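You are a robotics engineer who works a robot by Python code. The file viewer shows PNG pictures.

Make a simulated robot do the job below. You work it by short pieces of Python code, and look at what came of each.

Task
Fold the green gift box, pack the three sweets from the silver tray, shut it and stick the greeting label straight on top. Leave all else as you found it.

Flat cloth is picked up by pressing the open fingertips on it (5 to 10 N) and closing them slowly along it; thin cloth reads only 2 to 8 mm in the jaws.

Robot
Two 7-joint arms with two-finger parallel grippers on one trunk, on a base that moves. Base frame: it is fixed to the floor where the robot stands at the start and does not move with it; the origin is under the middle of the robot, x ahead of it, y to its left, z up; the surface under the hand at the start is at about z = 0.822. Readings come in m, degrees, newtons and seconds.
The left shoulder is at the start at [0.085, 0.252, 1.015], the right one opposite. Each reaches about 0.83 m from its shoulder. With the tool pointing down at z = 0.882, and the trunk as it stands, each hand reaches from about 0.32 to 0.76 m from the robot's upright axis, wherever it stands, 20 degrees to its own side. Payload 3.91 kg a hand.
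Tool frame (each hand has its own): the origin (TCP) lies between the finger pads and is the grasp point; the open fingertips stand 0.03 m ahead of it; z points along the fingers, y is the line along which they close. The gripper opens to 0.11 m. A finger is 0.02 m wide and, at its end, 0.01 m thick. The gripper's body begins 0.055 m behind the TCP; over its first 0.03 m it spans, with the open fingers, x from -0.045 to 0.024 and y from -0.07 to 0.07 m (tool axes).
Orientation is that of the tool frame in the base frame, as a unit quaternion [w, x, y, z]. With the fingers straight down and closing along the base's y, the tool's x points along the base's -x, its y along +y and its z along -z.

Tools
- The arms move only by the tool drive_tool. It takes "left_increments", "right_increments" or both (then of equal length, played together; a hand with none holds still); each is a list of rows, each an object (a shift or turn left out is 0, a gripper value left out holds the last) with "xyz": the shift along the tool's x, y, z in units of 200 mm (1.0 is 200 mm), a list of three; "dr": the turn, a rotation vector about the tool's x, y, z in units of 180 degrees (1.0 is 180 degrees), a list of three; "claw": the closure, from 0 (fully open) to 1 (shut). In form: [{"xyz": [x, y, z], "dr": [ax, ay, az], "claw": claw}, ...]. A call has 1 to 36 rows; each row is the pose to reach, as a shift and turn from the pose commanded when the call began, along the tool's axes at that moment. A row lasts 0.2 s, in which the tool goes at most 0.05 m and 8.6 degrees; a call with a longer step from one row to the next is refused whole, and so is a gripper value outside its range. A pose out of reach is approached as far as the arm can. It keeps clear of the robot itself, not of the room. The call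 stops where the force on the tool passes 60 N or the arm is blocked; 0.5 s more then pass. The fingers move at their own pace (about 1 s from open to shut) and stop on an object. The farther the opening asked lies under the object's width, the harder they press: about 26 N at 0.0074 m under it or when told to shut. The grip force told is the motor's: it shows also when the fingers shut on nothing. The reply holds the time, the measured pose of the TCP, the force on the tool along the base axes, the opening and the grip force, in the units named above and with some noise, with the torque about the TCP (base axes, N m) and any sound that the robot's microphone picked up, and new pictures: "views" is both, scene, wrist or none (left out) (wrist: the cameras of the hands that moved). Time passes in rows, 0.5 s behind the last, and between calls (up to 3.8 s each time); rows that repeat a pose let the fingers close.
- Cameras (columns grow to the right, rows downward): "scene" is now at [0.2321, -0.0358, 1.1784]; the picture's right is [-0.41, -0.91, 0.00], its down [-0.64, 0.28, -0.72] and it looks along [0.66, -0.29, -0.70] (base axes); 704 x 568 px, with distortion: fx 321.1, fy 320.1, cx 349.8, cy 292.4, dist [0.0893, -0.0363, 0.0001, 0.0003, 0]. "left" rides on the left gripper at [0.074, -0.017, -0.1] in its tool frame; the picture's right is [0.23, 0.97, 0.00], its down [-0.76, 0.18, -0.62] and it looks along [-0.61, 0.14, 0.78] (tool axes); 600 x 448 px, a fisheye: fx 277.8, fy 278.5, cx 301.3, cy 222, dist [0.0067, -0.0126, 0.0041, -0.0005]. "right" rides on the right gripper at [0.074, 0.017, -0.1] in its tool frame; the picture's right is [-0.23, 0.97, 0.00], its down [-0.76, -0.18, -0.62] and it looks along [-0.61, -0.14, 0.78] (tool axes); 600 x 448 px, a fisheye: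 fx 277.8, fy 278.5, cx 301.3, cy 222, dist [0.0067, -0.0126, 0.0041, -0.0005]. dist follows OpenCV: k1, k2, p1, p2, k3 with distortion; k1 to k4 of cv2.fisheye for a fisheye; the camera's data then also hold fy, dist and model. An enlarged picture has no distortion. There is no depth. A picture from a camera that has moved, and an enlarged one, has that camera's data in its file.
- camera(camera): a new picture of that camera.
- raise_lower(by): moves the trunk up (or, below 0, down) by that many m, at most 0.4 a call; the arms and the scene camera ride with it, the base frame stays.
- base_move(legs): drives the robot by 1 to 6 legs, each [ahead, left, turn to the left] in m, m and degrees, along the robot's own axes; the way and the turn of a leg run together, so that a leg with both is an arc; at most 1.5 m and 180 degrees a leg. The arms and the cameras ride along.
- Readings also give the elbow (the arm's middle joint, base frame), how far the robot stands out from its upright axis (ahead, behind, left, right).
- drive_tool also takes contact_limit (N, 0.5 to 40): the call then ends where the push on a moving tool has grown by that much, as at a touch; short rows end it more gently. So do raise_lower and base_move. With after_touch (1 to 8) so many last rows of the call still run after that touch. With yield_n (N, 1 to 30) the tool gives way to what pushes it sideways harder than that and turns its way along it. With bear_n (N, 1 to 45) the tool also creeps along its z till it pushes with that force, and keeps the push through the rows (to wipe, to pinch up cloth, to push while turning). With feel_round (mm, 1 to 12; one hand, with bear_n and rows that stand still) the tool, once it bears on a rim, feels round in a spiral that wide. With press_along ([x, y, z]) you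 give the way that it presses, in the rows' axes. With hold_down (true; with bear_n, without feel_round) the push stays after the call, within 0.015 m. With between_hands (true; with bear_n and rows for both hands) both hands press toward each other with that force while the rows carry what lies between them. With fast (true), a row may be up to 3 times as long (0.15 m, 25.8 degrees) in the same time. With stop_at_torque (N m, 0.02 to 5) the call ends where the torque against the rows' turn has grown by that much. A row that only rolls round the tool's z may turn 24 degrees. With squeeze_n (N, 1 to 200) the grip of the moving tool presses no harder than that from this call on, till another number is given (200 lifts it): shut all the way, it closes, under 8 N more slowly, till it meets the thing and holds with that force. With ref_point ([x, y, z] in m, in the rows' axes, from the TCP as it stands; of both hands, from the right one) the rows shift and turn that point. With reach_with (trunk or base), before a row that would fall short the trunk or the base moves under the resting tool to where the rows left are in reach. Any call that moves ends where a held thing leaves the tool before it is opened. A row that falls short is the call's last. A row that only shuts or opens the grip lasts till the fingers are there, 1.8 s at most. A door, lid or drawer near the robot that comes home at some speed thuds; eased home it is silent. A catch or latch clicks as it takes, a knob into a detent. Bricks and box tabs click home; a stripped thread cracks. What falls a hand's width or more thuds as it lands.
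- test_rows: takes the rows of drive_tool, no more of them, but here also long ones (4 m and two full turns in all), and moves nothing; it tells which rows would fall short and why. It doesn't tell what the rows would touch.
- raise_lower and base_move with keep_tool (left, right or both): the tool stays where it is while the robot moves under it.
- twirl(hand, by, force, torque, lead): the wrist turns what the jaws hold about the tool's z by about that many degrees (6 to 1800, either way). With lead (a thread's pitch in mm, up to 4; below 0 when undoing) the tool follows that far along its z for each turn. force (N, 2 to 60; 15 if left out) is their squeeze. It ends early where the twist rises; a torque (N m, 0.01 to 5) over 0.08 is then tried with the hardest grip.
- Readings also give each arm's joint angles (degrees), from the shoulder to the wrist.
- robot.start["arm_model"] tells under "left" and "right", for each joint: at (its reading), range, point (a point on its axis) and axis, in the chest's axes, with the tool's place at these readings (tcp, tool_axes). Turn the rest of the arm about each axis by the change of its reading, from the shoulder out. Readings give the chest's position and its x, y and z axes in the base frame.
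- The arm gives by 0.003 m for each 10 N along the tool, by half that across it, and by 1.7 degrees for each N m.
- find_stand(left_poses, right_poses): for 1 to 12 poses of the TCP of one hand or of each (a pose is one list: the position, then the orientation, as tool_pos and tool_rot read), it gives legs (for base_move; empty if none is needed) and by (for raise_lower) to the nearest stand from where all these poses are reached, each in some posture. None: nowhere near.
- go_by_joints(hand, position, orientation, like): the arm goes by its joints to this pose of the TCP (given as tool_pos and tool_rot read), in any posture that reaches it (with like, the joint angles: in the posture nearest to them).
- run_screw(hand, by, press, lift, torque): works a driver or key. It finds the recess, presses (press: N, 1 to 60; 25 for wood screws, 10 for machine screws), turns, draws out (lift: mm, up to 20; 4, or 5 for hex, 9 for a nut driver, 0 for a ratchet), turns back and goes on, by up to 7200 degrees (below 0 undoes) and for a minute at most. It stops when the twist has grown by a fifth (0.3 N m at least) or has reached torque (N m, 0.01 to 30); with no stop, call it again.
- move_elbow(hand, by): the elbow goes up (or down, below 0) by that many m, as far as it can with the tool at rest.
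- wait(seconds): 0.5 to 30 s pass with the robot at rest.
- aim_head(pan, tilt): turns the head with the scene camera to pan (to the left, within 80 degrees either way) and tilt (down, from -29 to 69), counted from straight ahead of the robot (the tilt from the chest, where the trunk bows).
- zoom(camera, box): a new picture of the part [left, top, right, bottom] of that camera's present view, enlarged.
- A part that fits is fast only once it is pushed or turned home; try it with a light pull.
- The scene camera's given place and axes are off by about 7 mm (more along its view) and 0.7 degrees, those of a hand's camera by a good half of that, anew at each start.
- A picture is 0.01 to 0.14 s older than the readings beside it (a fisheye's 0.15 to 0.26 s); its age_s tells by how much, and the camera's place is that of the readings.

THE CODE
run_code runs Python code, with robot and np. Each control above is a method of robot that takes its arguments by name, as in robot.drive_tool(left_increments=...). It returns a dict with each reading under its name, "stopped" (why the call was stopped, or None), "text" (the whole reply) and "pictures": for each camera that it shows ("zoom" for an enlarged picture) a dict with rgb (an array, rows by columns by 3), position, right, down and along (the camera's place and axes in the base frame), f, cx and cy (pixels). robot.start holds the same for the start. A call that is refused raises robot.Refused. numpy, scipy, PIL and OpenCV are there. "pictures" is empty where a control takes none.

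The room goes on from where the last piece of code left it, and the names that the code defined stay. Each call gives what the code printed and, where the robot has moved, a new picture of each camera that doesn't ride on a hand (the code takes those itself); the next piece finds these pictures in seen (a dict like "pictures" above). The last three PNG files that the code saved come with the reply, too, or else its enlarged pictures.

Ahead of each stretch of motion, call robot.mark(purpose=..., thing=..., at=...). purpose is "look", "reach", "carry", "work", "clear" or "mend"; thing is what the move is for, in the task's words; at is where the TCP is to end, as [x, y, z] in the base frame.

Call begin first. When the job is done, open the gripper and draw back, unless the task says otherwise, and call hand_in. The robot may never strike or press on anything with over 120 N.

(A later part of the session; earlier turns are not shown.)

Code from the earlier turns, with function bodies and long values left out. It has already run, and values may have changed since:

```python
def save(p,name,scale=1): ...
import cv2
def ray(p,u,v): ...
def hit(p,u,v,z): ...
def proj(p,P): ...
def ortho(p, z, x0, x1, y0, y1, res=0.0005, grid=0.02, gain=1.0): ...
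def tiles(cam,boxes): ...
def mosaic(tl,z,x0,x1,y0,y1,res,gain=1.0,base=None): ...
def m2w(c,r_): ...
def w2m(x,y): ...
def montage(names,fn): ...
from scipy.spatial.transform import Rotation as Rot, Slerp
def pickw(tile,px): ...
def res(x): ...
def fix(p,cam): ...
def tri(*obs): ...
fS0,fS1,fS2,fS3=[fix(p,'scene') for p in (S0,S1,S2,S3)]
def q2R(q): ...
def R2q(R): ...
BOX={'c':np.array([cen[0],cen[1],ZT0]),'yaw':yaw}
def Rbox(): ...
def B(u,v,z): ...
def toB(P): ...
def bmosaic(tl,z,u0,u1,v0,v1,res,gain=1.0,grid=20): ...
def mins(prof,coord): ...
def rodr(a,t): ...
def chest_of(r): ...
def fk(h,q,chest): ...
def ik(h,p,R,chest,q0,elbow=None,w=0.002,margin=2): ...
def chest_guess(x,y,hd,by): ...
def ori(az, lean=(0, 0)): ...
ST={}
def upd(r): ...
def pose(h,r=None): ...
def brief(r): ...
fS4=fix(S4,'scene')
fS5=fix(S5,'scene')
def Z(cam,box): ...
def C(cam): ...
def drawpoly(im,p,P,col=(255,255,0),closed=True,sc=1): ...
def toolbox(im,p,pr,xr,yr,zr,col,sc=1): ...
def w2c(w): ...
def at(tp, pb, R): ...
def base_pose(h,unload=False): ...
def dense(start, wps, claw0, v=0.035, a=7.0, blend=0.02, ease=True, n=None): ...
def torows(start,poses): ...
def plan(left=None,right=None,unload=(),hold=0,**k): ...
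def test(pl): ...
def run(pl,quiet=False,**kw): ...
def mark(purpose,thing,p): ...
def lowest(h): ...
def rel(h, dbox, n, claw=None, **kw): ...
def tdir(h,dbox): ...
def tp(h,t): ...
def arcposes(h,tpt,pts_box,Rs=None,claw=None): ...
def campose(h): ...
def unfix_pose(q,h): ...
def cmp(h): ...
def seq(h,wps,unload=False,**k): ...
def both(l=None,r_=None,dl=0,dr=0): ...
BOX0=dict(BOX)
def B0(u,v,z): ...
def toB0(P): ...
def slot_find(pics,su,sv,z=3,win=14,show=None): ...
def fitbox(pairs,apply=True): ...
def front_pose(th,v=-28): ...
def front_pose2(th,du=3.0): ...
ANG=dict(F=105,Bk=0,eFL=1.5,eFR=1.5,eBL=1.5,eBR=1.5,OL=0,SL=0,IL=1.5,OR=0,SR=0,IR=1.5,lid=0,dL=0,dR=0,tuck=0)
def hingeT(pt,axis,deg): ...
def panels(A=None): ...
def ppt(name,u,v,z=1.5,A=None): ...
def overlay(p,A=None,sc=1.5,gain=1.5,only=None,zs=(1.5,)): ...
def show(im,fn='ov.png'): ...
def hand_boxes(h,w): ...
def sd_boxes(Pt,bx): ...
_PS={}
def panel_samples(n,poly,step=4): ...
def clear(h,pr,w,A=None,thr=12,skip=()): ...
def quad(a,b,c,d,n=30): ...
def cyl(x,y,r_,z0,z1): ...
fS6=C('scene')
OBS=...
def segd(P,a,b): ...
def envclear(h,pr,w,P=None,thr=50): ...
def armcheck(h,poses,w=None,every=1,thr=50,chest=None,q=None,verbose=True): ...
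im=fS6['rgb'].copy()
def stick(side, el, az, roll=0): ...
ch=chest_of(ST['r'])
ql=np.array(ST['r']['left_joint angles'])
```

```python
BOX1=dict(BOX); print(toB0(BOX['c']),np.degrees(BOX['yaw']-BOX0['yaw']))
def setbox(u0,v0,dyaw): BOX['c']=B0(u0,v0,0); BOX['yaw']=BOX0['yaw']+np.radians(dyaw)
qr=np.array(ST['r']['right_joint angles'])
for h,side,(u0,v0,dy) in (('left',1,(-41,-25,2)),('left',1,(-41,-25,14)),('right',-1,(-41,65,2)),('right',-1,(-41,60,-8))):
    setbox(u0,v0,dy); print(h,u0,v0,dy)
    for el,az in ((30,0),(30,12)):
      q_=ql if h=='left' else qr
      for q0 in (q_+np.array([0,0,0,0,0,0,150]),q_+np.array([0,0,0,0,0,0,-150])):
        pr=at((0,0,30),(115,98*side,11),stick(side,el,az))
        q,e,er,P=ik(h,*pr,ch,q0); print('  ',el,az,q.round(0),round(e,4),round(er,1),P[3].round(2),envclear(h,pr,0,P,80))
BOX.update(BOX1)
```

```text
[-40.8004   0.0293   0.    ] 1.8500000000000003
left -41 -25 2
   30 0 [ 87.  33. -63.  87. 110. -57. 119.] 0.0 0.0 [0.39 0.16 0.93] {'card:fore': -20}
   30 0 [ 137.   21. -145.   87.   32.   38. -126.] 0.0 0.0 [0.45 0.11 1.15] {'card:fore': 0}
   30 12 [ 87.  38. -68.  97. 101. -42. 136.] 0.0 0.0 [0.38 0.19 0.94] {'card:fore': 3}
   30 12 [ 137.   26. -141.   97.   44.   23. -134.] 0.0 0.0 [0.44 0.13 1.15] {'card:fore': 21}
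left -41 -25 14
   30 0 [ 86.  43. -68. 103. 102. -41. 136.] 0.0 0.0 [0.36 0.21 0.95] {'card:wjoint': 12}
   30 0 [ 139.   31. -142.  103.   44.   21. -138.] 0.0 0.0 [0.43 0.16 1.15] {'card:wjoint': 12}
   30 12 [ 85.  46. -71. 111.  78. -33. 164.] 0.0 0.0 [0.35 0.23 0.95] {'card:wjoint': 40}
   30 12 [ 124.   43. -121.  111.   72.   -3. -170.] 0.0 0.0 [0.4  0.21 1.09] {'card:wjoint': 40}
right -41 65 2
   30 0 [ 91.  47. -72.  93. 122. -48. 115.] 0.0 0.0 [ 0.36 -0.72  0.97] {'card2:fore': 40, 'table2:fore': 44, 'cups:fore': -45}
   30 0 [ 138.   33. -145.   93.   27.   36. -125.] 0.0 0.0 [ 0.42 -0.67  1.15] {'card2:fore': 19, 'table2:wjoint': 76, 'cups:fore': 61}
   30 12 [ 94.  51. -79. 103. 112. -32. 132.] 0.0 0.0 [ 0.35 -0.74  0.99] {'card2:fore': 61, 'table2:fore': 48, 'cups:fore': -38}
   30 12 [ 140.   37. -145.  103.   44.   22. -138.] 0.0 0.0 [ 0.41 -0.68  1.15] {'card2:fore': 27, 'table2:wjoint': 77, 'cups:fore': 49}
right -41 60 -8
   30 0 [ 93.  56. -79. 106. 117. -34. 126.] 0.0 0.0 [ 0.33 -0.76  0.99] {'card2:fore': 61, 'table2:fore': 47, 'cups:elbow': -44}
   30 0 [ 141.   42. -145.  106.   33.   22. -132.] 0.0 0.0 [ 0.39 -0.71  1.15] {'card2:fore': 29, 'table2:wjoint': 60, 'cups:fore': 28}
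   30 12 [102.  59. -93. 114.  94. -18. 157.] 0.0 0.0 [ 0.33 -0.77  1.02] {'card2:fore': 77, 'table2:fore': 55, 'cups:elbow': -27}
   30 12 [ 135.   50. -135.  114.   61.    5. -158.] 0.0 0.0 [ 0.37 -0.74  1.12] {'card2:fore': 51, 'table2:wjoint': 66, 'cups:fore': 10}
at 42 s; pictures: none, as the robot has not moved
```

```python
def back_pose(th,side=1,el=30,az=0,vt=98,r_=50,roll=0):
    # stick pose such that it just touches the back wall's outer face at fold angle th
    R=stick(side,el,az,roll); Rb_=Rbox().T@R; t=np.radians(th)
    d=np.array([np.cos(t),0,np.sin(t)]); nin=np.array([-np.sin(t),0,np.cos(t)]); h0=np.array([67,0,1.5])
    c=h0+r_*d+np.array([0,vt*side,0])  # tip centre on the wall's plane; now shift outward
    Pt=np.array([[x,y,z] for x in (-10,10) for y in (-10,10) for z in np.linspace(0,-25,26)])@Rb_.T+c
    Pt=Pt[Pt[:,1]*side<=111]; off=((Pt-h0)@nin).max()+1.5
    return at((0,0,30),c-off*nin,R)
setbox(-35,-20,25)
for el,az,roll in ((30,0,0),(27,5,0)):
    print(el,az,roll)
    for q0 in (ql+np.array([-10,10,0,0,0,40,150]),):
        q=q0
        for th in (38,50,65,80,95,110,122):
            pr=back_pose(th,1,el,az,98,50,roll)
            q,e,er,P=ik('left',*pr,ch,q)
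            eb=np.interp(th,[38,90],[el,0])
            print('  ',th,toB(pr[0]+pr[1][:,2]*0.03).round(0),q.round(0),round(e,4),round(er,1),P[3].round(2),envclear('left',pr,0,P,60),clear('left',pr,0,dict(F=90,Bk=th,eBL=eb),10))
BOX.update(BOX1)
```

```text
30 0 0
   38 [120.  98.  15.] [ 94.  52. -82. 114.  86. -26. 161.] 0.0 0.0 [0.35 0.25 0.99] {'card:wjoint': 32} {'Bk:f+': 0.4, 'lid:f+': 9.5, 'eBL:F+': -1.2, 'eBL:body': 6.0, 'dL:F-': 4.4, 'dL:body': -0.6, 'table:f+': 6.0}
   50 [115.  98.  26.] [ 95.  52. -82. 116.  85. -27. 164.] 0.0 0.0 [0.35 0.25 0.99] {'card:wjoint': 40} {'Bk:f+': 0.1, 'lid:f+': 8.0, 'eBL:F+': -2.2, 'eBL:body': 9.8, 'dL:F+': 5.4, 'dL:body': 2.0}
   65 [105.  98.  39.] [ 96.  53. -81. 119.  81. -28. 169.] 0.0 0.0 [0.35 0.25 1.  ] {'card:wjoint': 55} {'Bk:f+': 0.0, 'lid:f+': 4.8, 'eBL:F+': -2.3, 'dL:F+': 3.0, 'dL:body': 4.0}
   80 [90. 98. 48.] [ 81.  51. -63. 122.  76. -38. 170.] 0.0 0.0 [0.33 0.25 0.95] {} {'Bk:f+': 0.3, 'lid:f+': 1.8, 'eBL:F+': -2.2, 'dL:F+': -0.0, 'dL:body': 3.9}
   95 [75. 98. 52.] [ 70.  46. -49. 125.  71. -48. 170.] 0.0 0.0 [0.31 0.23 0.91] {} {'Bk:f+': 0.1, 'lid:f+': 2.0, 'eBL:F+': -2.5, 'dL:F+': -1.4, 'dL:body': 2.4}
   110 [63. 98. 53.] [ 64.  43. -43. 127.  68. -53. 170.] 0.0 0.0 [0.3  0.22 0.88] {} {'Bk:f+': 0.7, 'lid:f+': 6.7, 'eBL:F+': 0.6, 'dL:F+': 5.2, 'dL:body': -0.4}
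   122 [53. 98. 52.] [ 60.  41. -40. 129.  66. -56. 170.] 0.0 0.0 [0.29 0.21 0.87] {} {'Bk:f+': 0.3, 'lid:f+': 8.8, 'eBL:f+': 2.0, 'dL:F+': 9.3, 'dL:body': 2.9}
27 5 0
   38 [120.  98.  15.] [ 80.  51. -67. 117.  72. -29. 170.] 0.0 0.0 [0.32 0.25 0.94] {'card:wjoint': 41} {'Bk:f+': 0.0, 'eBL:F+': -1.9, 'eBL:body': 3.4, 'dL:F-': 7.8, 'dL:body': 6.4, 'table:f+': 5.6}
   50 [116.  98.  26.] [ 75.  50. -60. 119.  71. -34. 170.] 0.0 0.0 [0.32 0.24 0.93] {'card:wjoint': 50} {'Bk:f+': 0.2, 'lid:f+': 8.8, 'eBL:F+': -2.9, 'eBL:body': 6.5, 'dL:F+': 7.1, 'dL:body': 8.7}
   65 [106.  98.  39.] [ 67.  46. -49. 121.  68. -42. 170.] 0.0 0.0 [0.3  0.23 0.9 ] {} {'Bk:f+': 0.2, 'lid:f+': 5.4, 'eBL:F+': -3.5, 'eBL:c+': 8.9, 'dL:F+': 4.5, 'dL:body': 9.6}
   80 [91. 98. 48.] [ 61.  42. -41. 125.  65. -49. 170.] 0.0 0.0 [0.29 0.21 0.87] {} {'Bk:f+': 0.1, 'lid:f+': 2.3, 'eBL:F+': -3.4, 'dL:F+': 1.1, 'dL:body': 8.4}
   95 [76. 98. 52.] [ 56.  38. -35. 128.  62. -55. 170.] 0.0 0.0 [0.28 0.2  0.85] {} {'Bk:f+': 0.1, 'lid:f+': 2.3, 'eBL:F+': -4.5, 'dL:F+': -2.2, 'dL:body': 5.8}
   110 [63. 98. 53.] [ 53.  36. -32. 130.  60. -58. 170.] 0.0 0.0 [0.27 0.19 0.84] {} {'Bk:f+': 0.4, 'lid:f+': 6.6, 'eBL:F+': -1.5, 'dL:F+': 3.8, 'dL:body': 0.6}
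   122 [53. 98. 52.] [ 50.  34. -31. 132.  58. -60. 170.] 0.0 0.0 [0.26 0.18 0.83] {} {'Bk:f+': 0.0, 'lid:f+': 8.7, 'eBL:F+': 1.2, 'dL:F+': 7.5, 'dL:body': -1.5}
at 42 s; pictures: none, as the robot has not moved
```

```python
def flap_pose(name,u,v,gam,A,side=1,pre=None):
    T=panels(A)[name][0]
    if pre is not None: T=pre@T
    g=np.radians(gam); o=np.array([0,side,0.]); d=np.array([1.,0,0])
    z=-(np.cos(g)*o+np.sin(g)*d); x=-(np.cos(g)*d-np.sin(g)*o); y=np.cross(z,x)
    return B(*(T@np.array([u,v,1.5,1]))[:3]), Rbox()@T[:3,:3]@np.array([x,y,z]).T
PATHP=[(12,0,50),(30,0,50),(50,0,45),(70,0,35),(90,-3,25),(108,-6,15),(124,-8,8),(90,0,8)]
for (u0,v0,dy) in ((-41,-20,2),(-38,-20,15),(-35,-20,26)):
    setbox(u0,v0,dy); print(u0,v0,dy); q=ql+np.array([0,0,0,0,0,0,70])
    for th,lam,be in PATHP:
        A=dict(F=90,Bk=th,lid=lam,dL=be); pr=flap_pose('dL',210,140,12,A)
        q,e,er,P=ik('left',*pr,ch,q)
        print('  ',th,toB(pr[0]).round(0),q.round(0),round(e,4),round(er,1),P[3].round(2),envclear('left',pr,3,P,60),clear('left',pr,3,A,20,skip=('dL',)))
BOX.update(BOX1)
```

```text
-41 -20 2
   12 [201. 127.  59.] [105.  18. -69.  59. 103. -76.  23.] 0.0 0.0 [0.46 0.08 1.01] {'card:fore': -2} {'lid:f-': 4.9}
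   30 [176. 127.  98.] [104.  28. -68.  85.  91. -64.  31.] 0.0 0.0 [0.44 0.14 1.01] {'card:fore': 20} {'lid:f+': 4.9}
   50 [139. 129. 128.] [ 99.  38. -65. 105.  78. -52.  33.] 0.0 0.0 [0.41 0.19 0.99] {'card:fore': 57} {'lid:f+': 4.9}
   70 [ 96. 133. 143.] [ 92.  46. -63. 118.  72. -36.  20.] 0.0 0.0 [0.37 0.23 0.98] {} {'lid:f-': 4.9}
   90 [ 55. 136. 145.] [ 87.  52. -64. 123.  82. -23.  -7.] 0.0 0.0 [0.34 0.25 0.97] {} {'lid:f+': 4.9}
   108 [ 21. 139. 138.] [ 73.  52. -53. 125. 102. -26. -47.] 0.0 0.0 [0.31 0.25 0.93] {} {'lid:f+': 4.9}
   124 [ -8. 140. 123.] [ 65.  51. -47. 126. 109. -30. -72.] 0.0 0.0 [0.28 0.25 0.91] {} {'lid:f+': 4.9}
   90 [ 62. 140. 144.] [ 79.  45. -51. 110. 117. -43. -50.] 0.0 0.0 [0.34 0.22 0.93] {'card:wjoint': 26} {'lid:f-': 4.9}
-38 -20 15
   12 [201. 127.  59.] [103.  32. -72.  81. 100. -66.  42.] 0.0 0.0 [0.43 0.16 1.01] {'card:fore': -14} {'lid:f-': 4.9}
   30 [176. 127.  98.] [104.  39. -72. 100.  82. -59.  53.] 0.0 0.0 [0.41 0.19 1.02] {'card:fore': 43} {'lid:f+': 4.9}
   50 [139. 129. 128.] [100.  45. -69. 119.  60. -52.  59.] 0.0 0.0 [0.38 0.22 1.01] {} {'lid:f+': 4.9}
   70 [ 96. 133. 143.] [ 92.  51. -67. 131.  42. -41.  55.] 0.0 0.0 [0.35 0.25 0.99] {} {'lid:f-': 4.9}
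   90 [ 55. 136. 145.] [ 86.  56. -68. 136.  29. -29.  46.] 0.0 0.0 [0.32 0.27 0.98] {} {'lid:f+': 4.9}
   108 [ 21. 139. 138.] [ 86.  60. -74. 138.  22. -17.  35.] 0.0 0.0 [0.3  0.28 0.98] {} {'lid:f+': 4.9}
   124 [ -8. 140. 123.] [ 85.  62. -78. 139.  14. -11.  25.] 0.0 0.0 [0.3  0.29 0.98] {} {'lid:f+': 4.9}
   90 [ 62. 140. 144.] [ 81.  55. -59. 126.  94. -24. -24.] 0.0 0.0 [0.31 0.27 0.96] {} {'lid:f-': 4.9}
-35 -20 26
   12 [201. 127.  59.] [103.  42. -74.  96.  93. -58.  60.] 0.0 0.0 [0.4  0.21 1.01] {'card:wjoint': 4} {'lid:f-': 4.9}
   30 [176. 127.  98.] [105.  46. -74. 113.  71. -58.  73.] 0.0 0.0 [0.39 0.22 1.02] {} {'lid:f+': 4.9}
   50 [139. 129. 128.] [102.  49. -73. 129.  47. -59.  80.] 0.0 0.0 [0.37 0.24 1.02] {} {'lid:f+': 4.9}
   70 [ 96. 133. 143.] [ 95.  52. -73. 140.  24. -54.  77.] 0.0 0.0 [0.35 0.25 1.  ] {} {'lid:f+': 4.9}
   90 [ 55. 136. 145.] [ 89.  56. -76. 142.   8. -41.  68.] 0.0142 2.3 [0.33 0.26 0.98] {} {'lid:f+': 4.9}
   108 [ 21. 139. 138.] [ 83.  58. -76. 142.  -3. -28.  56.] 0.0183 3.7 [0.31 0.27 0.97] {} {'lid:f+': 4.9}
   124 [ -8. 140. 123.] [ 76.  57. -75. 142. -10. -21.  42.] 0.0204 4.6 [0.29 0.27 0.95] {} {'lid:f+': 4.9}
   90 [ 62. 140. 144.] [ 98.  62. -82. 137.  24. -18.  51.] 0.0 0.0 [0.31 0.29 1.02] {} {'lid:f-': 4.9}
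at 42 s; pictures: none, as the robot has not moved
```

```python
def rollT(deg,v=-113,z=0):
    T=np.eye(4); Rm=rodr(np.array([1.,0,0]),np.radians(deg)); pt=np.array([0,v,z]); T[:3,:3]=Rm; T[:3,3]=pt-Rm@pt; return T
for (u0,v0,dy) in ((-50,-25,0),(-50,-30,-5)):
  setbox(u0,v0,dy)
  for be,gam in ((45,0),(52,0),(45,-10)):
    A=dict(F=90,Bk=0,dL=be); pr=flap_pose('dL',208,140,gam,A,pre=rollT(9))
    for ez in (1.03,1.12,1.2):
        q,e,er,P=ik('left',*pr,ch,ql+np.array([0,0,0,-30,0,0,40]),elbow=np.array([0.44,0.08,ez]),w=0.0002)
        print(u0,v0,dy,be,gam,toB(pr[0]).round(0),q.round(0),round(e,4),P[3].round(2),envclear('left',pr,3,P,80))
BOX.update(BOX1)
```

```text
-50 -25 0 45 0 [208. 122.  66.] [109.  17. -75.  60. 105. -73.  33.] 0.0 [0.46 0.07 1.03] {'card:fore': 15}
-50 -25 0 45 0 [208. 122.  66.] [118.  17. -94.  60. 122. -64.  29.] 0.0 [0.47 0.08 1.07] {'card:fore': 18}
-50 -25 0 45 0 [208. 122.  66.] [ 122.   17. -101.   60.  129.  -62.   26.] 0.0 [0.47 0.07 1.09] {'card:fore': 20}
-50 -25 0 52 0 [208. 118.  68.] [110.  14. -74.  59.  97. -78.  36.] 0.0 [0.47 0.06 1.03] {'card:fore': 33}
-50 -25 0 52 0 [208. 118.  68.] [121.  15. -97.  59. 118. -67.  33.] 0.0 [0.47 0.06 1.08] {'card:fore': 37}
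-50 -25 0 52 0 [208. 118.  68.] [ 127.   13. -109.   59.  130.  -62.   29.] 0.0 [0.47 0.05 1.11] {'card:fore': 43}
-50 -25 0 45 -10 [208. 122.  66.] [108.  22. -77.  72.  96. -63.  42.] 0.0 [0.46 0.1  1.02] {'card:fore': 17}
-50 -25 0 45 -10 [208. 122.  66.] [121.  22. -99.  72. 115. -50.  38.] 0.0 [0.46 0.11 1.08] {'card:fore': 23}
-50 -25 0 45 -10 [208. 122.  66.] [ 126.   21. -107.   72.  124.  -46.   35.] 0.0 [0.46 0.1  1.1 ] {'card:fore': 27}
-50 -30 -5 45 0 [208. 122.  66.] [111.  10. -77.  49. 107. -76.  24.] 0.0 [0.47 0.03 1.04] {'card:fore': 36}
-50 -30 -5 45 0 [208. 122.  66.] [118.  10. -93.  49. 124. -70.  21.] 0.0 [0.47 0.03 1.07] {'card:fore': 38}
-50 -30 -5 45 0 [208. 122.  66.] [ 123.    9. -106.   49.  137.  -65.   17.] 0.0001 [0.47 0.03 1.09] {'card:fore': 42}
-50 -30 -5 52 0 [208. 118.  68.] [112.   7. -75.  48. 100. -80.  28.] 0.0 [0.47 0.02 1.04] {'card:fore': 54}
-50 -30 -5 52 0 [208. 118.  68.] [ 123.    7. -102.   48.  126.  -69.   24.] 0.0 [0.48 0.02 1.09] {'card:fore': 59}
-50 -30 -5 52 0 [208. 118.  68.] [ 129.    5. -118.   48.  143.  -64.   18.] 0.0 [0.47 0.01 1.12] {'card:fore': 67}
-50 -30 -5 45 -10 [208. 122.  66.] [109.  16. -77.  64. 100. -64.  34.] 0.0 [0.46 0.07 1.03] {'card:fore': 28}
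-50 -30 -5 45 -10 [208. 122.  66.] [121.  17. -99.  64. 120. -54.  30.] 0.0 [0.47 0.07 1.08] {'card:fore': 34}
-50 -30 -5 45 -10 [208. 122.  66.] [ 123.   16. -103.   64.  125.  -52.   28.] 0.0 [0.47 0.07 1.09] {'card:fore': 36}
at 42 s; pictures: none, as the robot has not moved
```

```python
ANG['F']=71
def wall_pinch(th,v,r_=42,pre=None):
    # right hand on the front wall, camera to the right
    T=hingeT((-67,0),(0,1,0),th)
    if pre is not None: T=pre@T
    z=np.array([1.,0,0]); x=np.array([0,-1.,0]); y=np.cross(z,x)
    return B(*(T@np.array([-67-r_,v,1.5,1]))[:3]), Rbox()@T[:3,:3]@np.array([x,y,z]).T
setbox(-44,-20,0); BOX2=dict(BOX)
PRE=rollT(30,-179)
A=dict(F=90,Bk=0,dL=22); gp=flap_pose('dL',208,140,0,A,pre=PRE); pre_=(gp[0]-gp[1][:,2]*0.065,gp[1])
print(toB(gp[0]),toB(pre_[0]))
q=ql+np.array([10,0,0,-30,0,0,40])
for pr in (pre_,gp):
    q,e,er,P=ik('left',*pr,ch,q); print(q.round(0),round(e,4),P[3].round(2),envclear('left',pr,40,P,100))
rp=wall_pinch(90,25,pre=PRE); q,e,er,P=ik('right',*rp,ch,qr); print('R',q.round(0),round(e,4),P[3].round(2),envclear('right',rp,3,P,100))
BOX.update(BOX1)
pL,RL_=base_pose('left',True)
sl=seq('left',[(pL+np.array([0,0,0.03]),RL_,None,0.015),(B(70,110,190),ori(130,(0,28)),None,0.04),(pre_[0]+np.array([-0.02,0,0.01]),pre_[1],w2c(44),0.04)],unload=True,blend=0.02)
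wp=wall_pinch(72,25)
sr=seq('right',[(B(-66,-15,72),ori(-90,(-8,0)),w2c(70),0.02),(wall_pinch(72,25,46)+(w2c(30),0.02)),wp+(1.0,0.01)],blend=0.01)
pl=both(sl,sr,dr=4); test(pl)
armcheck('left',pl[1]['left'],every=3,thr=90); armcheck('right',pl[1]['right'],every=3,thr=90)
for i,x in enumerate(pl[1]['right']): print(i,round(110*(1-x[2])),clear('right',x,max(3,110*(1-x[2])),thr=8))
```

```text
[208.      87.1235 171.5994] [208.     127.1415 222.8201]
[122.  15. -69.  54. 110. -86.  36.] 0.0 [0.47 0.06 1.11] {'card:fore': 52}
[118.  12. -71.  55. 107. -80.  37.] 0.0 [0.47 0.05 1.08] {'card:fore': 54}
R [127.  50. -88. 138.  96. -62.   4.] 0.0 [ 0.37 -0.74  1.11] {'card2:elbow': 79, 'cups:elbow': 65}
17 rows: every row is in reach
0 [109.  26. -86. 111.  83. -73. -12.] err 0.000 0.0 el [0.45 0.13 1.02] {}
3 [113.  28. -81. 109.  91. -76.  -5.] err 0.000 0.0 el [0.45 0.14 1.05] {}
6 [117.  31. -75. 104. 100. -79.   7.] err 0.000 0.0 el [0.44 0.15 1.07] {}
9 [121.  30. -73.  94. 106. -81.  19.] err 0.000 0.0 el [0.44 0.15 1.09] {}
12 [122.  25. -73.  79. 110. -82.  30.] err 0.000 0.0 el [0.45 0.12 1.1 ] {'card:fore': 74}
15 [124.  19. -73.  64. 113. -83.  39.] err 0.000 0.0 el [0.46 0.09 1.11] {'card:fore': 63}
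16 [124.  19. -73.  62. 113. -83.  40.] err 0.000 0.0 el [0.47 0.08 1.11] {'card:fore': 62}
0 [131.  28. -98. 123.  95. -82.   7.] err 0.000 0.0 el [ 0.44 -0.63  1.13] {'card2:elbow': 24}
3 [131.  28. -98. 123.  95. -82.   7.] err 0.000 0.0 el [ 0.44 -0.63  1.13] {'card2:elbow': 24}
6 [ 131.   21. -101.  131.   82.  -82.   23.] err 0.000 0.0 el [ 0.46 -0.59  1.14] {'card2:elbow': 40}
9 [ 129.   12. -105.  131.   72.  -85.   34.] err 0.000 0.0 el [ 0.47 -0.54  1.13] {'card2:elbow': 78}
12 [ 129.   12. -105.  131.   72.  -85.   33.] err 0.000 0.0 el [ 0.47 -0.54  1.12] {'card2:elbow': 78}
15 [ 129.   12. -105.  131.   72.  -85.   33.] err 0.000 0.0 el [ 0.47 -0.54  1.12] {'card2:elbow': 78}
16 [ 129.   12. -105.  131.   72.  -85.   33.] err 0.000 0.0 el [ 0.47 -0.54  1.12] {'card2:elbow': 78}
0 110 {'F:f+': 1.2}
1 110 {'F:f+': 1.2}
2 110 {'F:f+': 1.2}
3 110 {'F:f+': 1.2}
4 99 {'F:f+': 3.4}
5 77 {}
6 60 {}
7 45 {}
8 30 {}
9 9 {'F:F+': 1.9}
10 0 {'F:F+': -1.1}
11 0 {'F:F+': -1.1}
12 0 {'F:F+': -1.1}
13 0 {'F:F+': -1.1}
14 0 {'F:F+': -1.1}
15 0 {'F:F+': -1.1}
16 0 {'F:F+': -1.1}
at 42 s; pictures: scene
```

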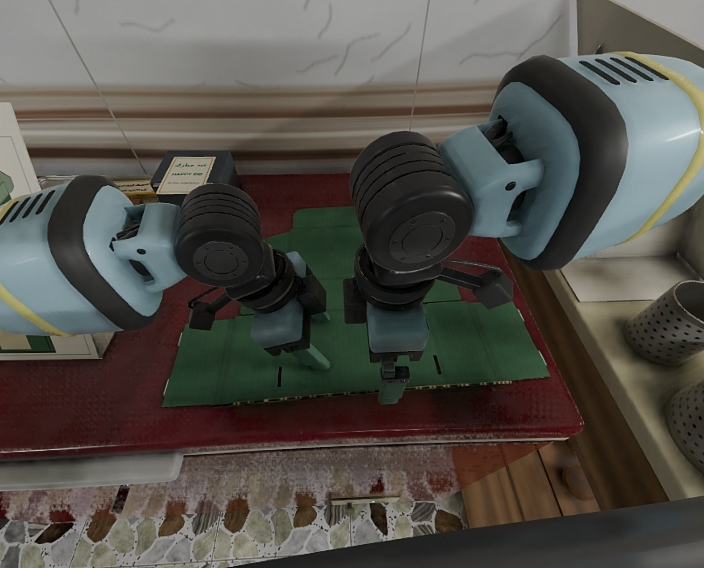

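```python
mark("reach","front wall of the green gift box",wp[0])
r=run(pl); cmp('left'); cmp('right')
fR3=C('right'); fL3=C('left'); fS=C('scene')
show(np.hstack([overlay(fL3,sc=1.2),overlay(fR3,sc=1.2)]))
```

```text
t 46.8 stopped: None
left box [188.6  97.6 227.8] F [ 0.5 -0.1 -0.2] M [-0.02 -0.    0.01] w 0.044 0.1 q [123.  18. -72.  61. 113. -84.  40.] el [0.46 0.08 1.11]
right box [-77.3  25.3  53.8] F [ 5.6 -4.  26.8] M [-0.13 -0.93 -0.09] w 0.0028 26.1 q [ 131.   12. -104.  131.   72.  -86.   35.] el [ 0.47 -0.54  1.14]
["left joints allow a turn about the tool's z of: [210.0, -140.0]", "right joints allow a turn about the tool's z of: [150.0, -210.0]"]
left cam-reading [-1.6 -1.1 -2.5] [-0.09  0.16  0.1 ]
right cam-reading [-1.5 -0.2 -2.8] [-0.25  0.07 -0.2 ]
at 47 s; pictures: scene, ov.png
```

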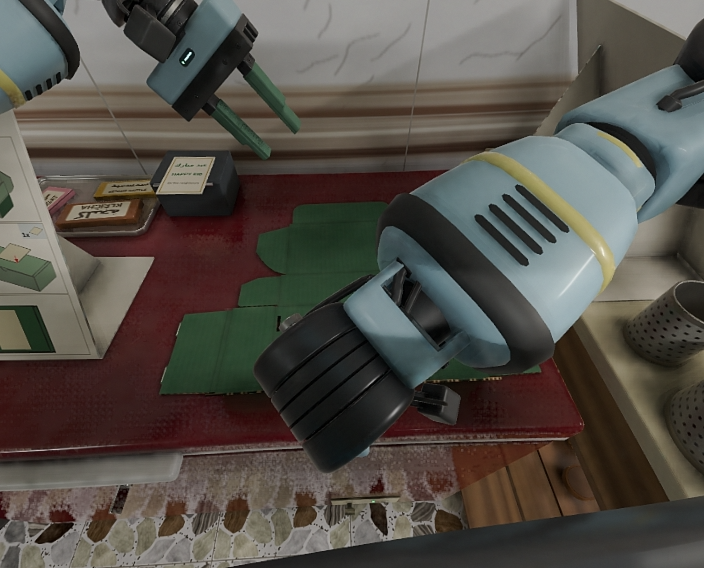

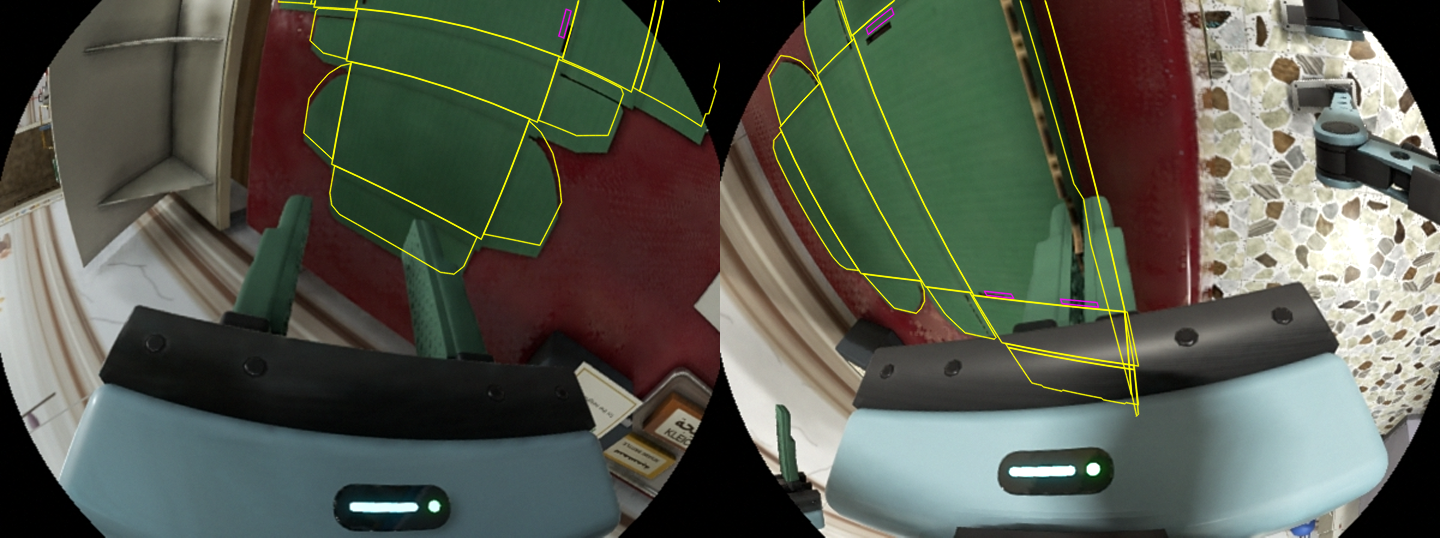

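```python
zs1=Z('scene',[150,270,330,410]); zs2=Z('scene',[230,185,410,325]); zl=Z('left',[240,0,480,240])
a=bmosaic([fS,zs1,zs2],3,-100,350,-270,270,0.5,1.6)
show(a,'o.png'); z=Z('right',[240,100,380,280]); save(z,'z1.png')
```

```text
at 47 s; pictures: o.png, z1.png
```

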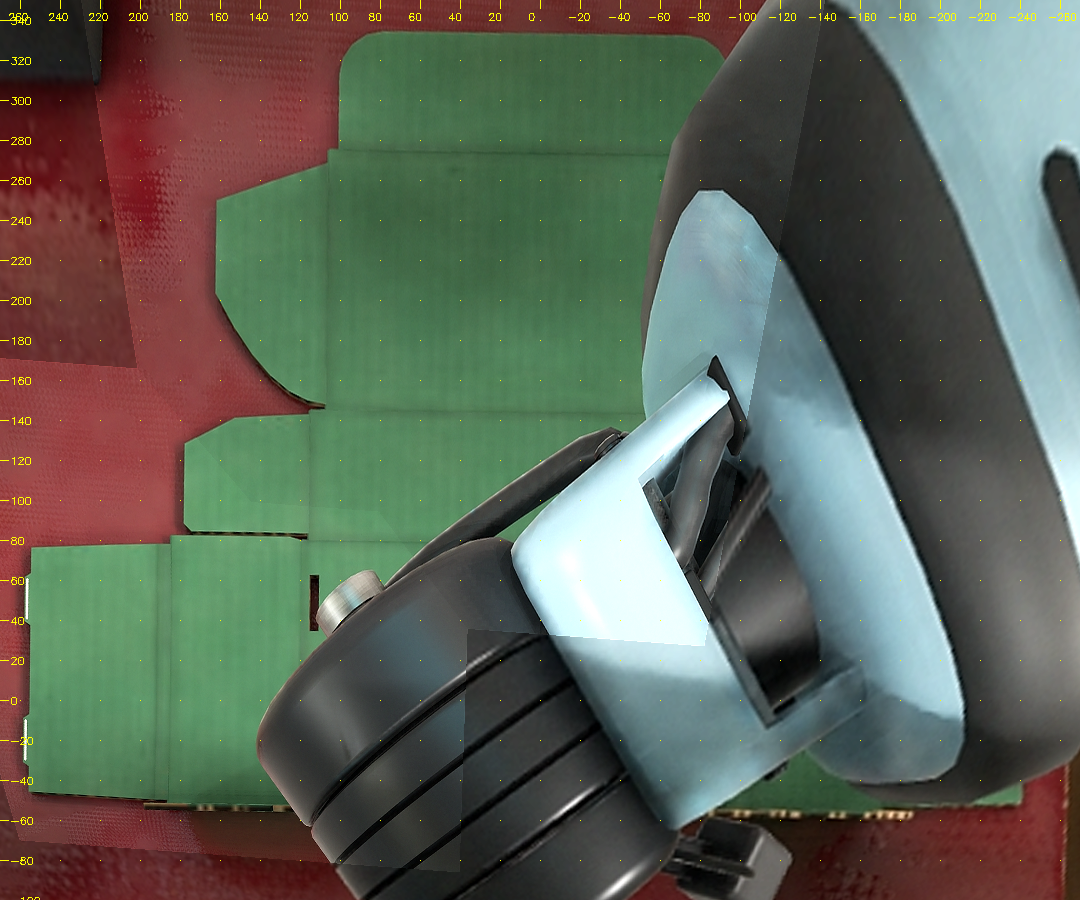

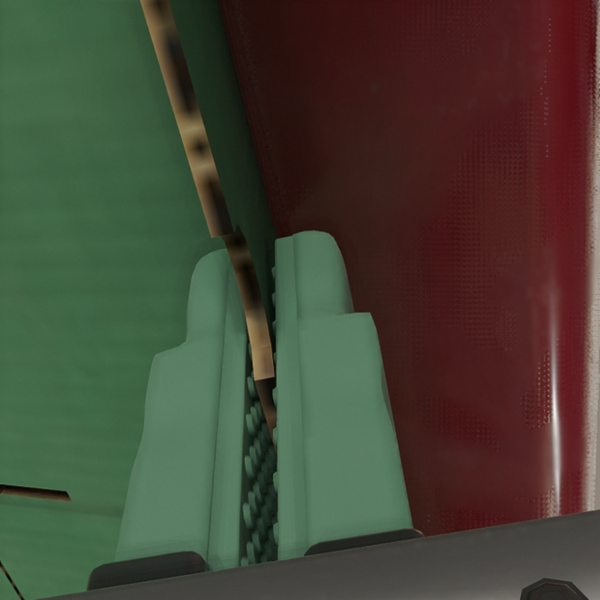

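```python
BOX['c']=B(12.3,5.5,0); BOX['yaw']+=np.radians(0.65)
p,R=pose('right'); print(toB(p),np.degrees(Rot.from_matrix((Rbox().T@R)@(Rbox().T@ori(-90)).T).as_rotvec()))
VP=float(toB(p)[1]); RP=56.0
def unl(h):
    p,R=pose(h); F=R.T@np.array(ST['r'][h+'_contact_force']); M=np.array(ST['r'][h+'_moment'])
    return p-R@(F*np.array([0.00015,0.00015,0.0003])), Rot.from_rotvec(-M*np.radians(1.7)).as_matrix()@R
def base_pose(h,unload=False): return unl(h) if unload else pose(h)
sr=seq('right',[wall_pinch(t,VP,RP-0.5)+(None,0.02) for t in (74,85,95,105,115,122,127)],unload=True,blend=0.0,a=8)
st2=sr[1][-1][:2]
back=dense(st2,[wall_pinch(t,VP,RP-0.5)+(None,0.02) for t in (115,102,90)],1.0,blend=0,a=8)
pl=({'right':sr[0]},{'right':sr[1]+[sr[1][-1]]+back}); test(pl); armcheck('right',pl[1]['right'],every=3,thr=90)
```

```text
[-89.3332  20.7946  53.8   ] [  0.0278 -20.706   -0.9207]
16 rows: every row is in reach
0 [ 130.   14. -103.  129.   76.  -83.   29.] err 0.000 0.0 el [ 0.47 -0.55  1.13] {'card2:elbow': 72}
3 [125.  19. -97. 114.  97. -82.   7.] err 0.000 0.0 el [ 0.46 -0.58  1.1 ] {'card2:elbow': 48}
6 [117.  17. -94.  95. 114. -91. -10.] err 0.000 0.0 el [ 0.47 -0.57  1.07] {'card2:elbow': 64, 'cups:elbow': 66}
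9 [115.  15. -93.  87. 120. -95. -15.] err 0.000 0.0 el [ 0.47 -0.56  1.05] {'card2:elbow': 78, 'cups:elbow': 59}
12 [120.  18. -95. 105. 106. -86.  -2.] err 0.000 0.0 el [ 0.46 -0.58  1.08] {'card2:elbow': 52, 'cups:elbow': 77}
15 [125.  18. -97. 118.  91. -83.  12.] err 0.000 0.0 el [ 0.46 -0.57  1.11] {'card2:elbow': 50}
at 47 s; pictures: scene
```

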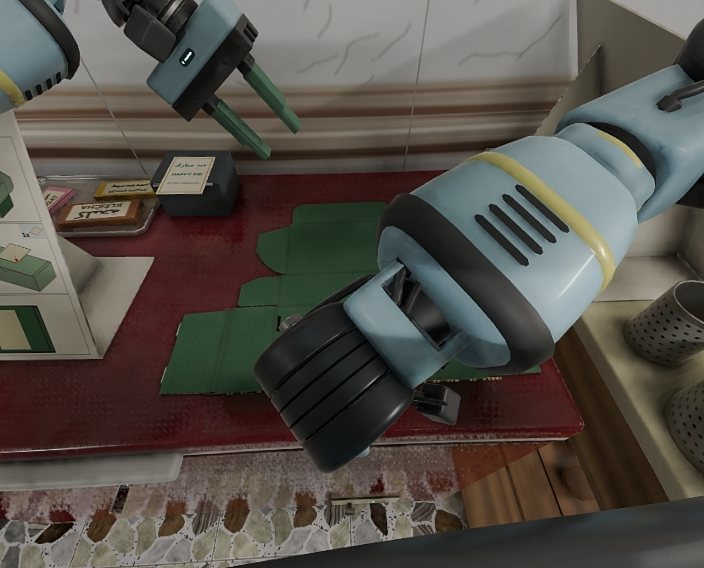

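```python
mark("work","front wall of the green gift box",pl[1]['right'][-1][0])
r=run(pl); cmp('right'); ANG['F']=90
fS=C('scene'); zs=Z('scene',[150,270,420,430]); fR3=C('right')
show(overlay(zs)); show(overlay(fR3),'r.png')
```

```text
t 50.3 stopped: None
left box [177.3  89.2 226.5] F [ 0.5 -0.6  0.8] M [ 0.04 -0.01 -0.04] w 0.044 0.0 q [124.  18. -73.  61. 114. -83.  40.] el [0.46 0.08 1.11]
right box [-70.   21.   57.3] F [-0.5 -3.1 13. ] M [ 0.01  0.   -0.22] w 0.0024 26.1 q [ 128.   18. -100.  118.   93.  -80.   12.] el [ 0.46 -0.57  1.12]
["right joints allow a turn about the tool's z of: [160.0, -180.0]"]
right cam-reading [-2.4 -1.7  0.2] [-0.28  0.07  0.13]
at 50 s; pictures: scene, ov.png, r.png
```

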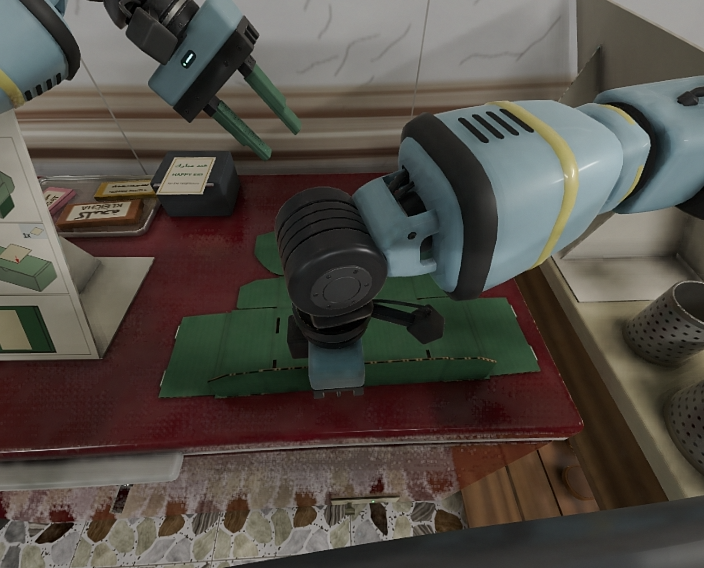

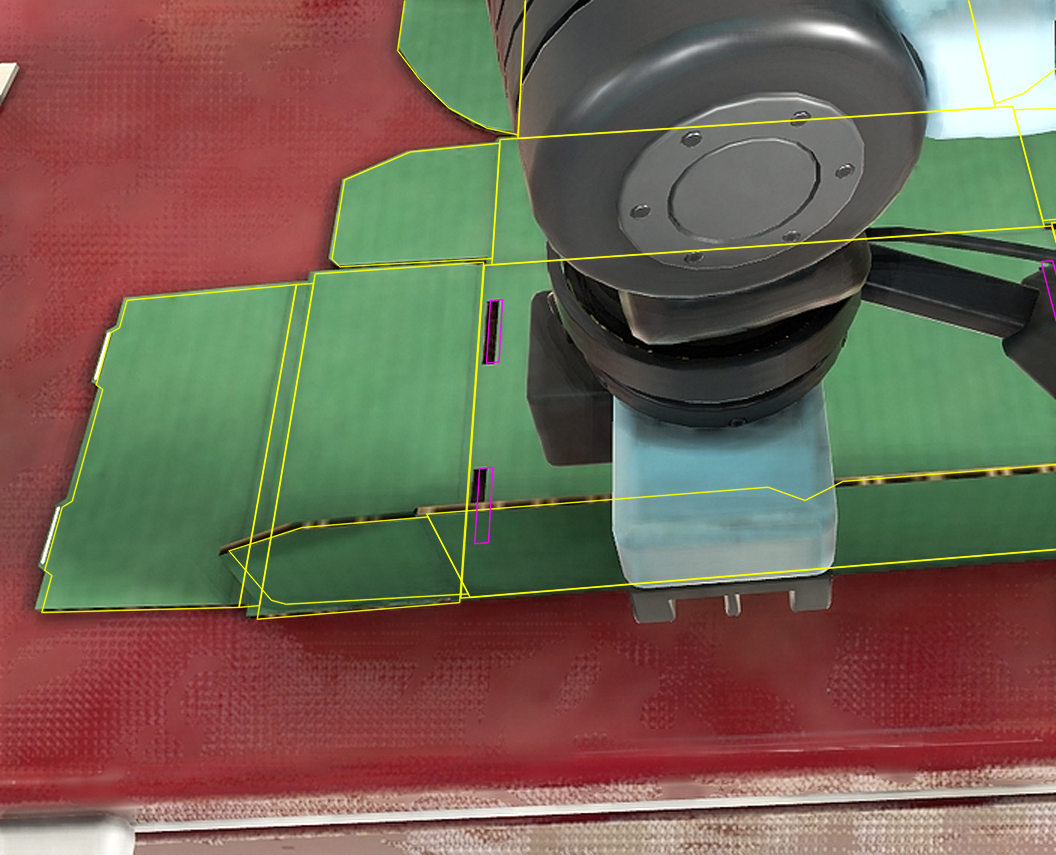

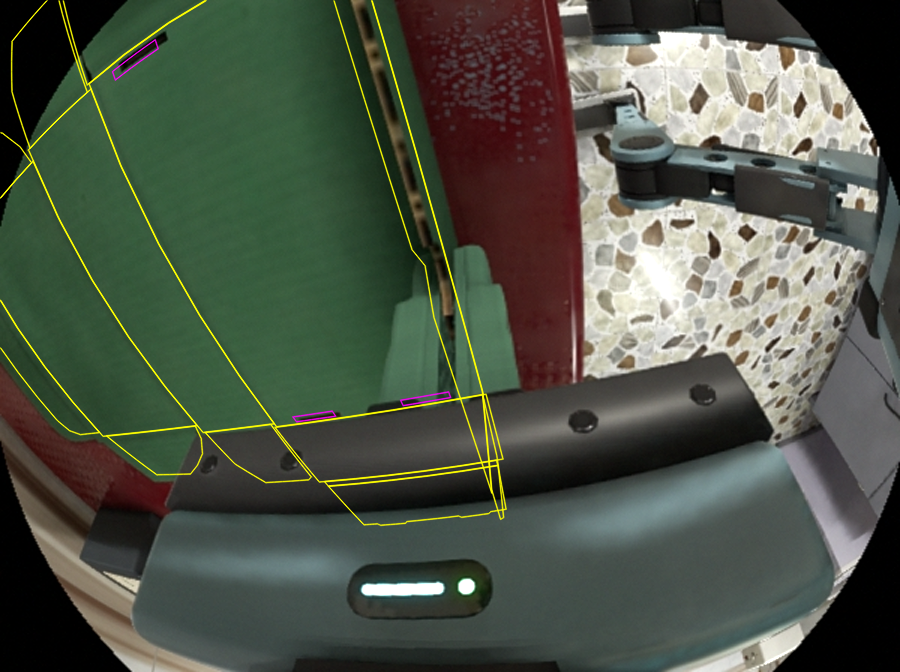

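```python
def Tbox(bx): 
    T=np.eye(4); T[:3,:3]=Rot.from_euler('z',bx['yaw']).as_matrix(); T[:3,3]=bx['c']*1000; return T
def Tof(pr): 
    T=np.eye(4); T[:3,:3]=pr[1]; T[:3,3]=pr[0]*1000; return T
def prof(T): return T[:3,3]/1000,T[:3,:3]
def lerpbox(a,b,s): return {'c':a['c']*(1-s)+b['c']*s,'yaw':a['yaw']*(1-s)+b['yaw']*s}
BOXa=dict(BOX); G=np.linalg.inv(Tbox(BOXa))@Tof(pose('right')); print(G.round(3))
G[:3,:3]=Rbox().T@ori(-90)
wps=[prof(Tbox(lerpbox(BOXa,BOX2,s))@rollT(ro,-179)@G)+(None,0.022) for s,ro in ((0.25,3),(0.6,10),(0.9,20),(1,30))]
pl=plan(right=wps,unload=('right',),blend=0.005,a=5); test(pl); armcheck('right',pl[1]['right'],every=3,thr=90)
mark("work","tilt the green gift box to offer the lid flap",pl[1]['right'][-1][0])
r=run(pl); BOX.update(BOX2); cmp('right')
def overlayP(p,pre,A=None,**k):
    global panels
    old=panels
    panels=lambda A_=None: {n:(pre@T,poly) for n,(T,poly) in old(A_).items()}
    try: return overlay(p,A,**k)
    finally: panels=old
fS=C('scene'); fL3=C('left'); zs=Z('scene',[160,100,460,340])
show(overlayP(zs,PRE)); show(overlayP(fL3,PRE),'l.png')
```

```text
[[ -0.002  -1.     -0.016 -70.017]
 [ -1.      0.002  -0.002  20.959]
 [  0.002   0.016  -1.     57.3  ]
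 [  0.      0.      0.      1.   ]]
8 rows: every row is in reach
0 [128.  20. -99. 120.  92. -79.  13.] err 0.000 0.0 el [ 0.46 -0.58  1.12] {'card2:elbow': 44}
3 [129.  35. -93. 132.  93. -72.  11.] err 0.000 0.0 el [ 0.42 -0.67  1.13] {'card2:elbow': 25}
6 [128.  51. -87. 138.  98. -64.   4.] err 0.000 0.0 el [ 0.37 -0.74  1.12] {'card2:elbow': 81, 'cups:elbow': 68}
7 [127.  52. -86. 139.  99. -63.   2.] err 0.000 0.0 el [ 0.36 -0.74  1.11] {'card2:fore': 89, 'cups:elbow': 65}
t 52.3 stopped: None
left box [178.9  91.2 227. ] F [0.1 0.3 0.3] M [-0.01 -0.04  0.  ] w 0.044 0.1 q [124.  18. -73.  61. 114. -83.  40.] el [0.47 0.08 1.11]
right box [-86.3 -56.6 148.2] F [0.2 0.7 0.5] M [-0.29 -0.12  0.07] w 0.0024 25.8 q [128.  52. -86. 138.  99. -64.   2.] el [ 0.36 -0.74  1.11]
["right joints allow a turn about the tool's z of: [170.0, -170.0]"]
right cam-reading [-1.8  0.2 -0.1] [-0.09  0.11 -0.07]
at 52 s; pictures: scene, ov.png, l.png
```

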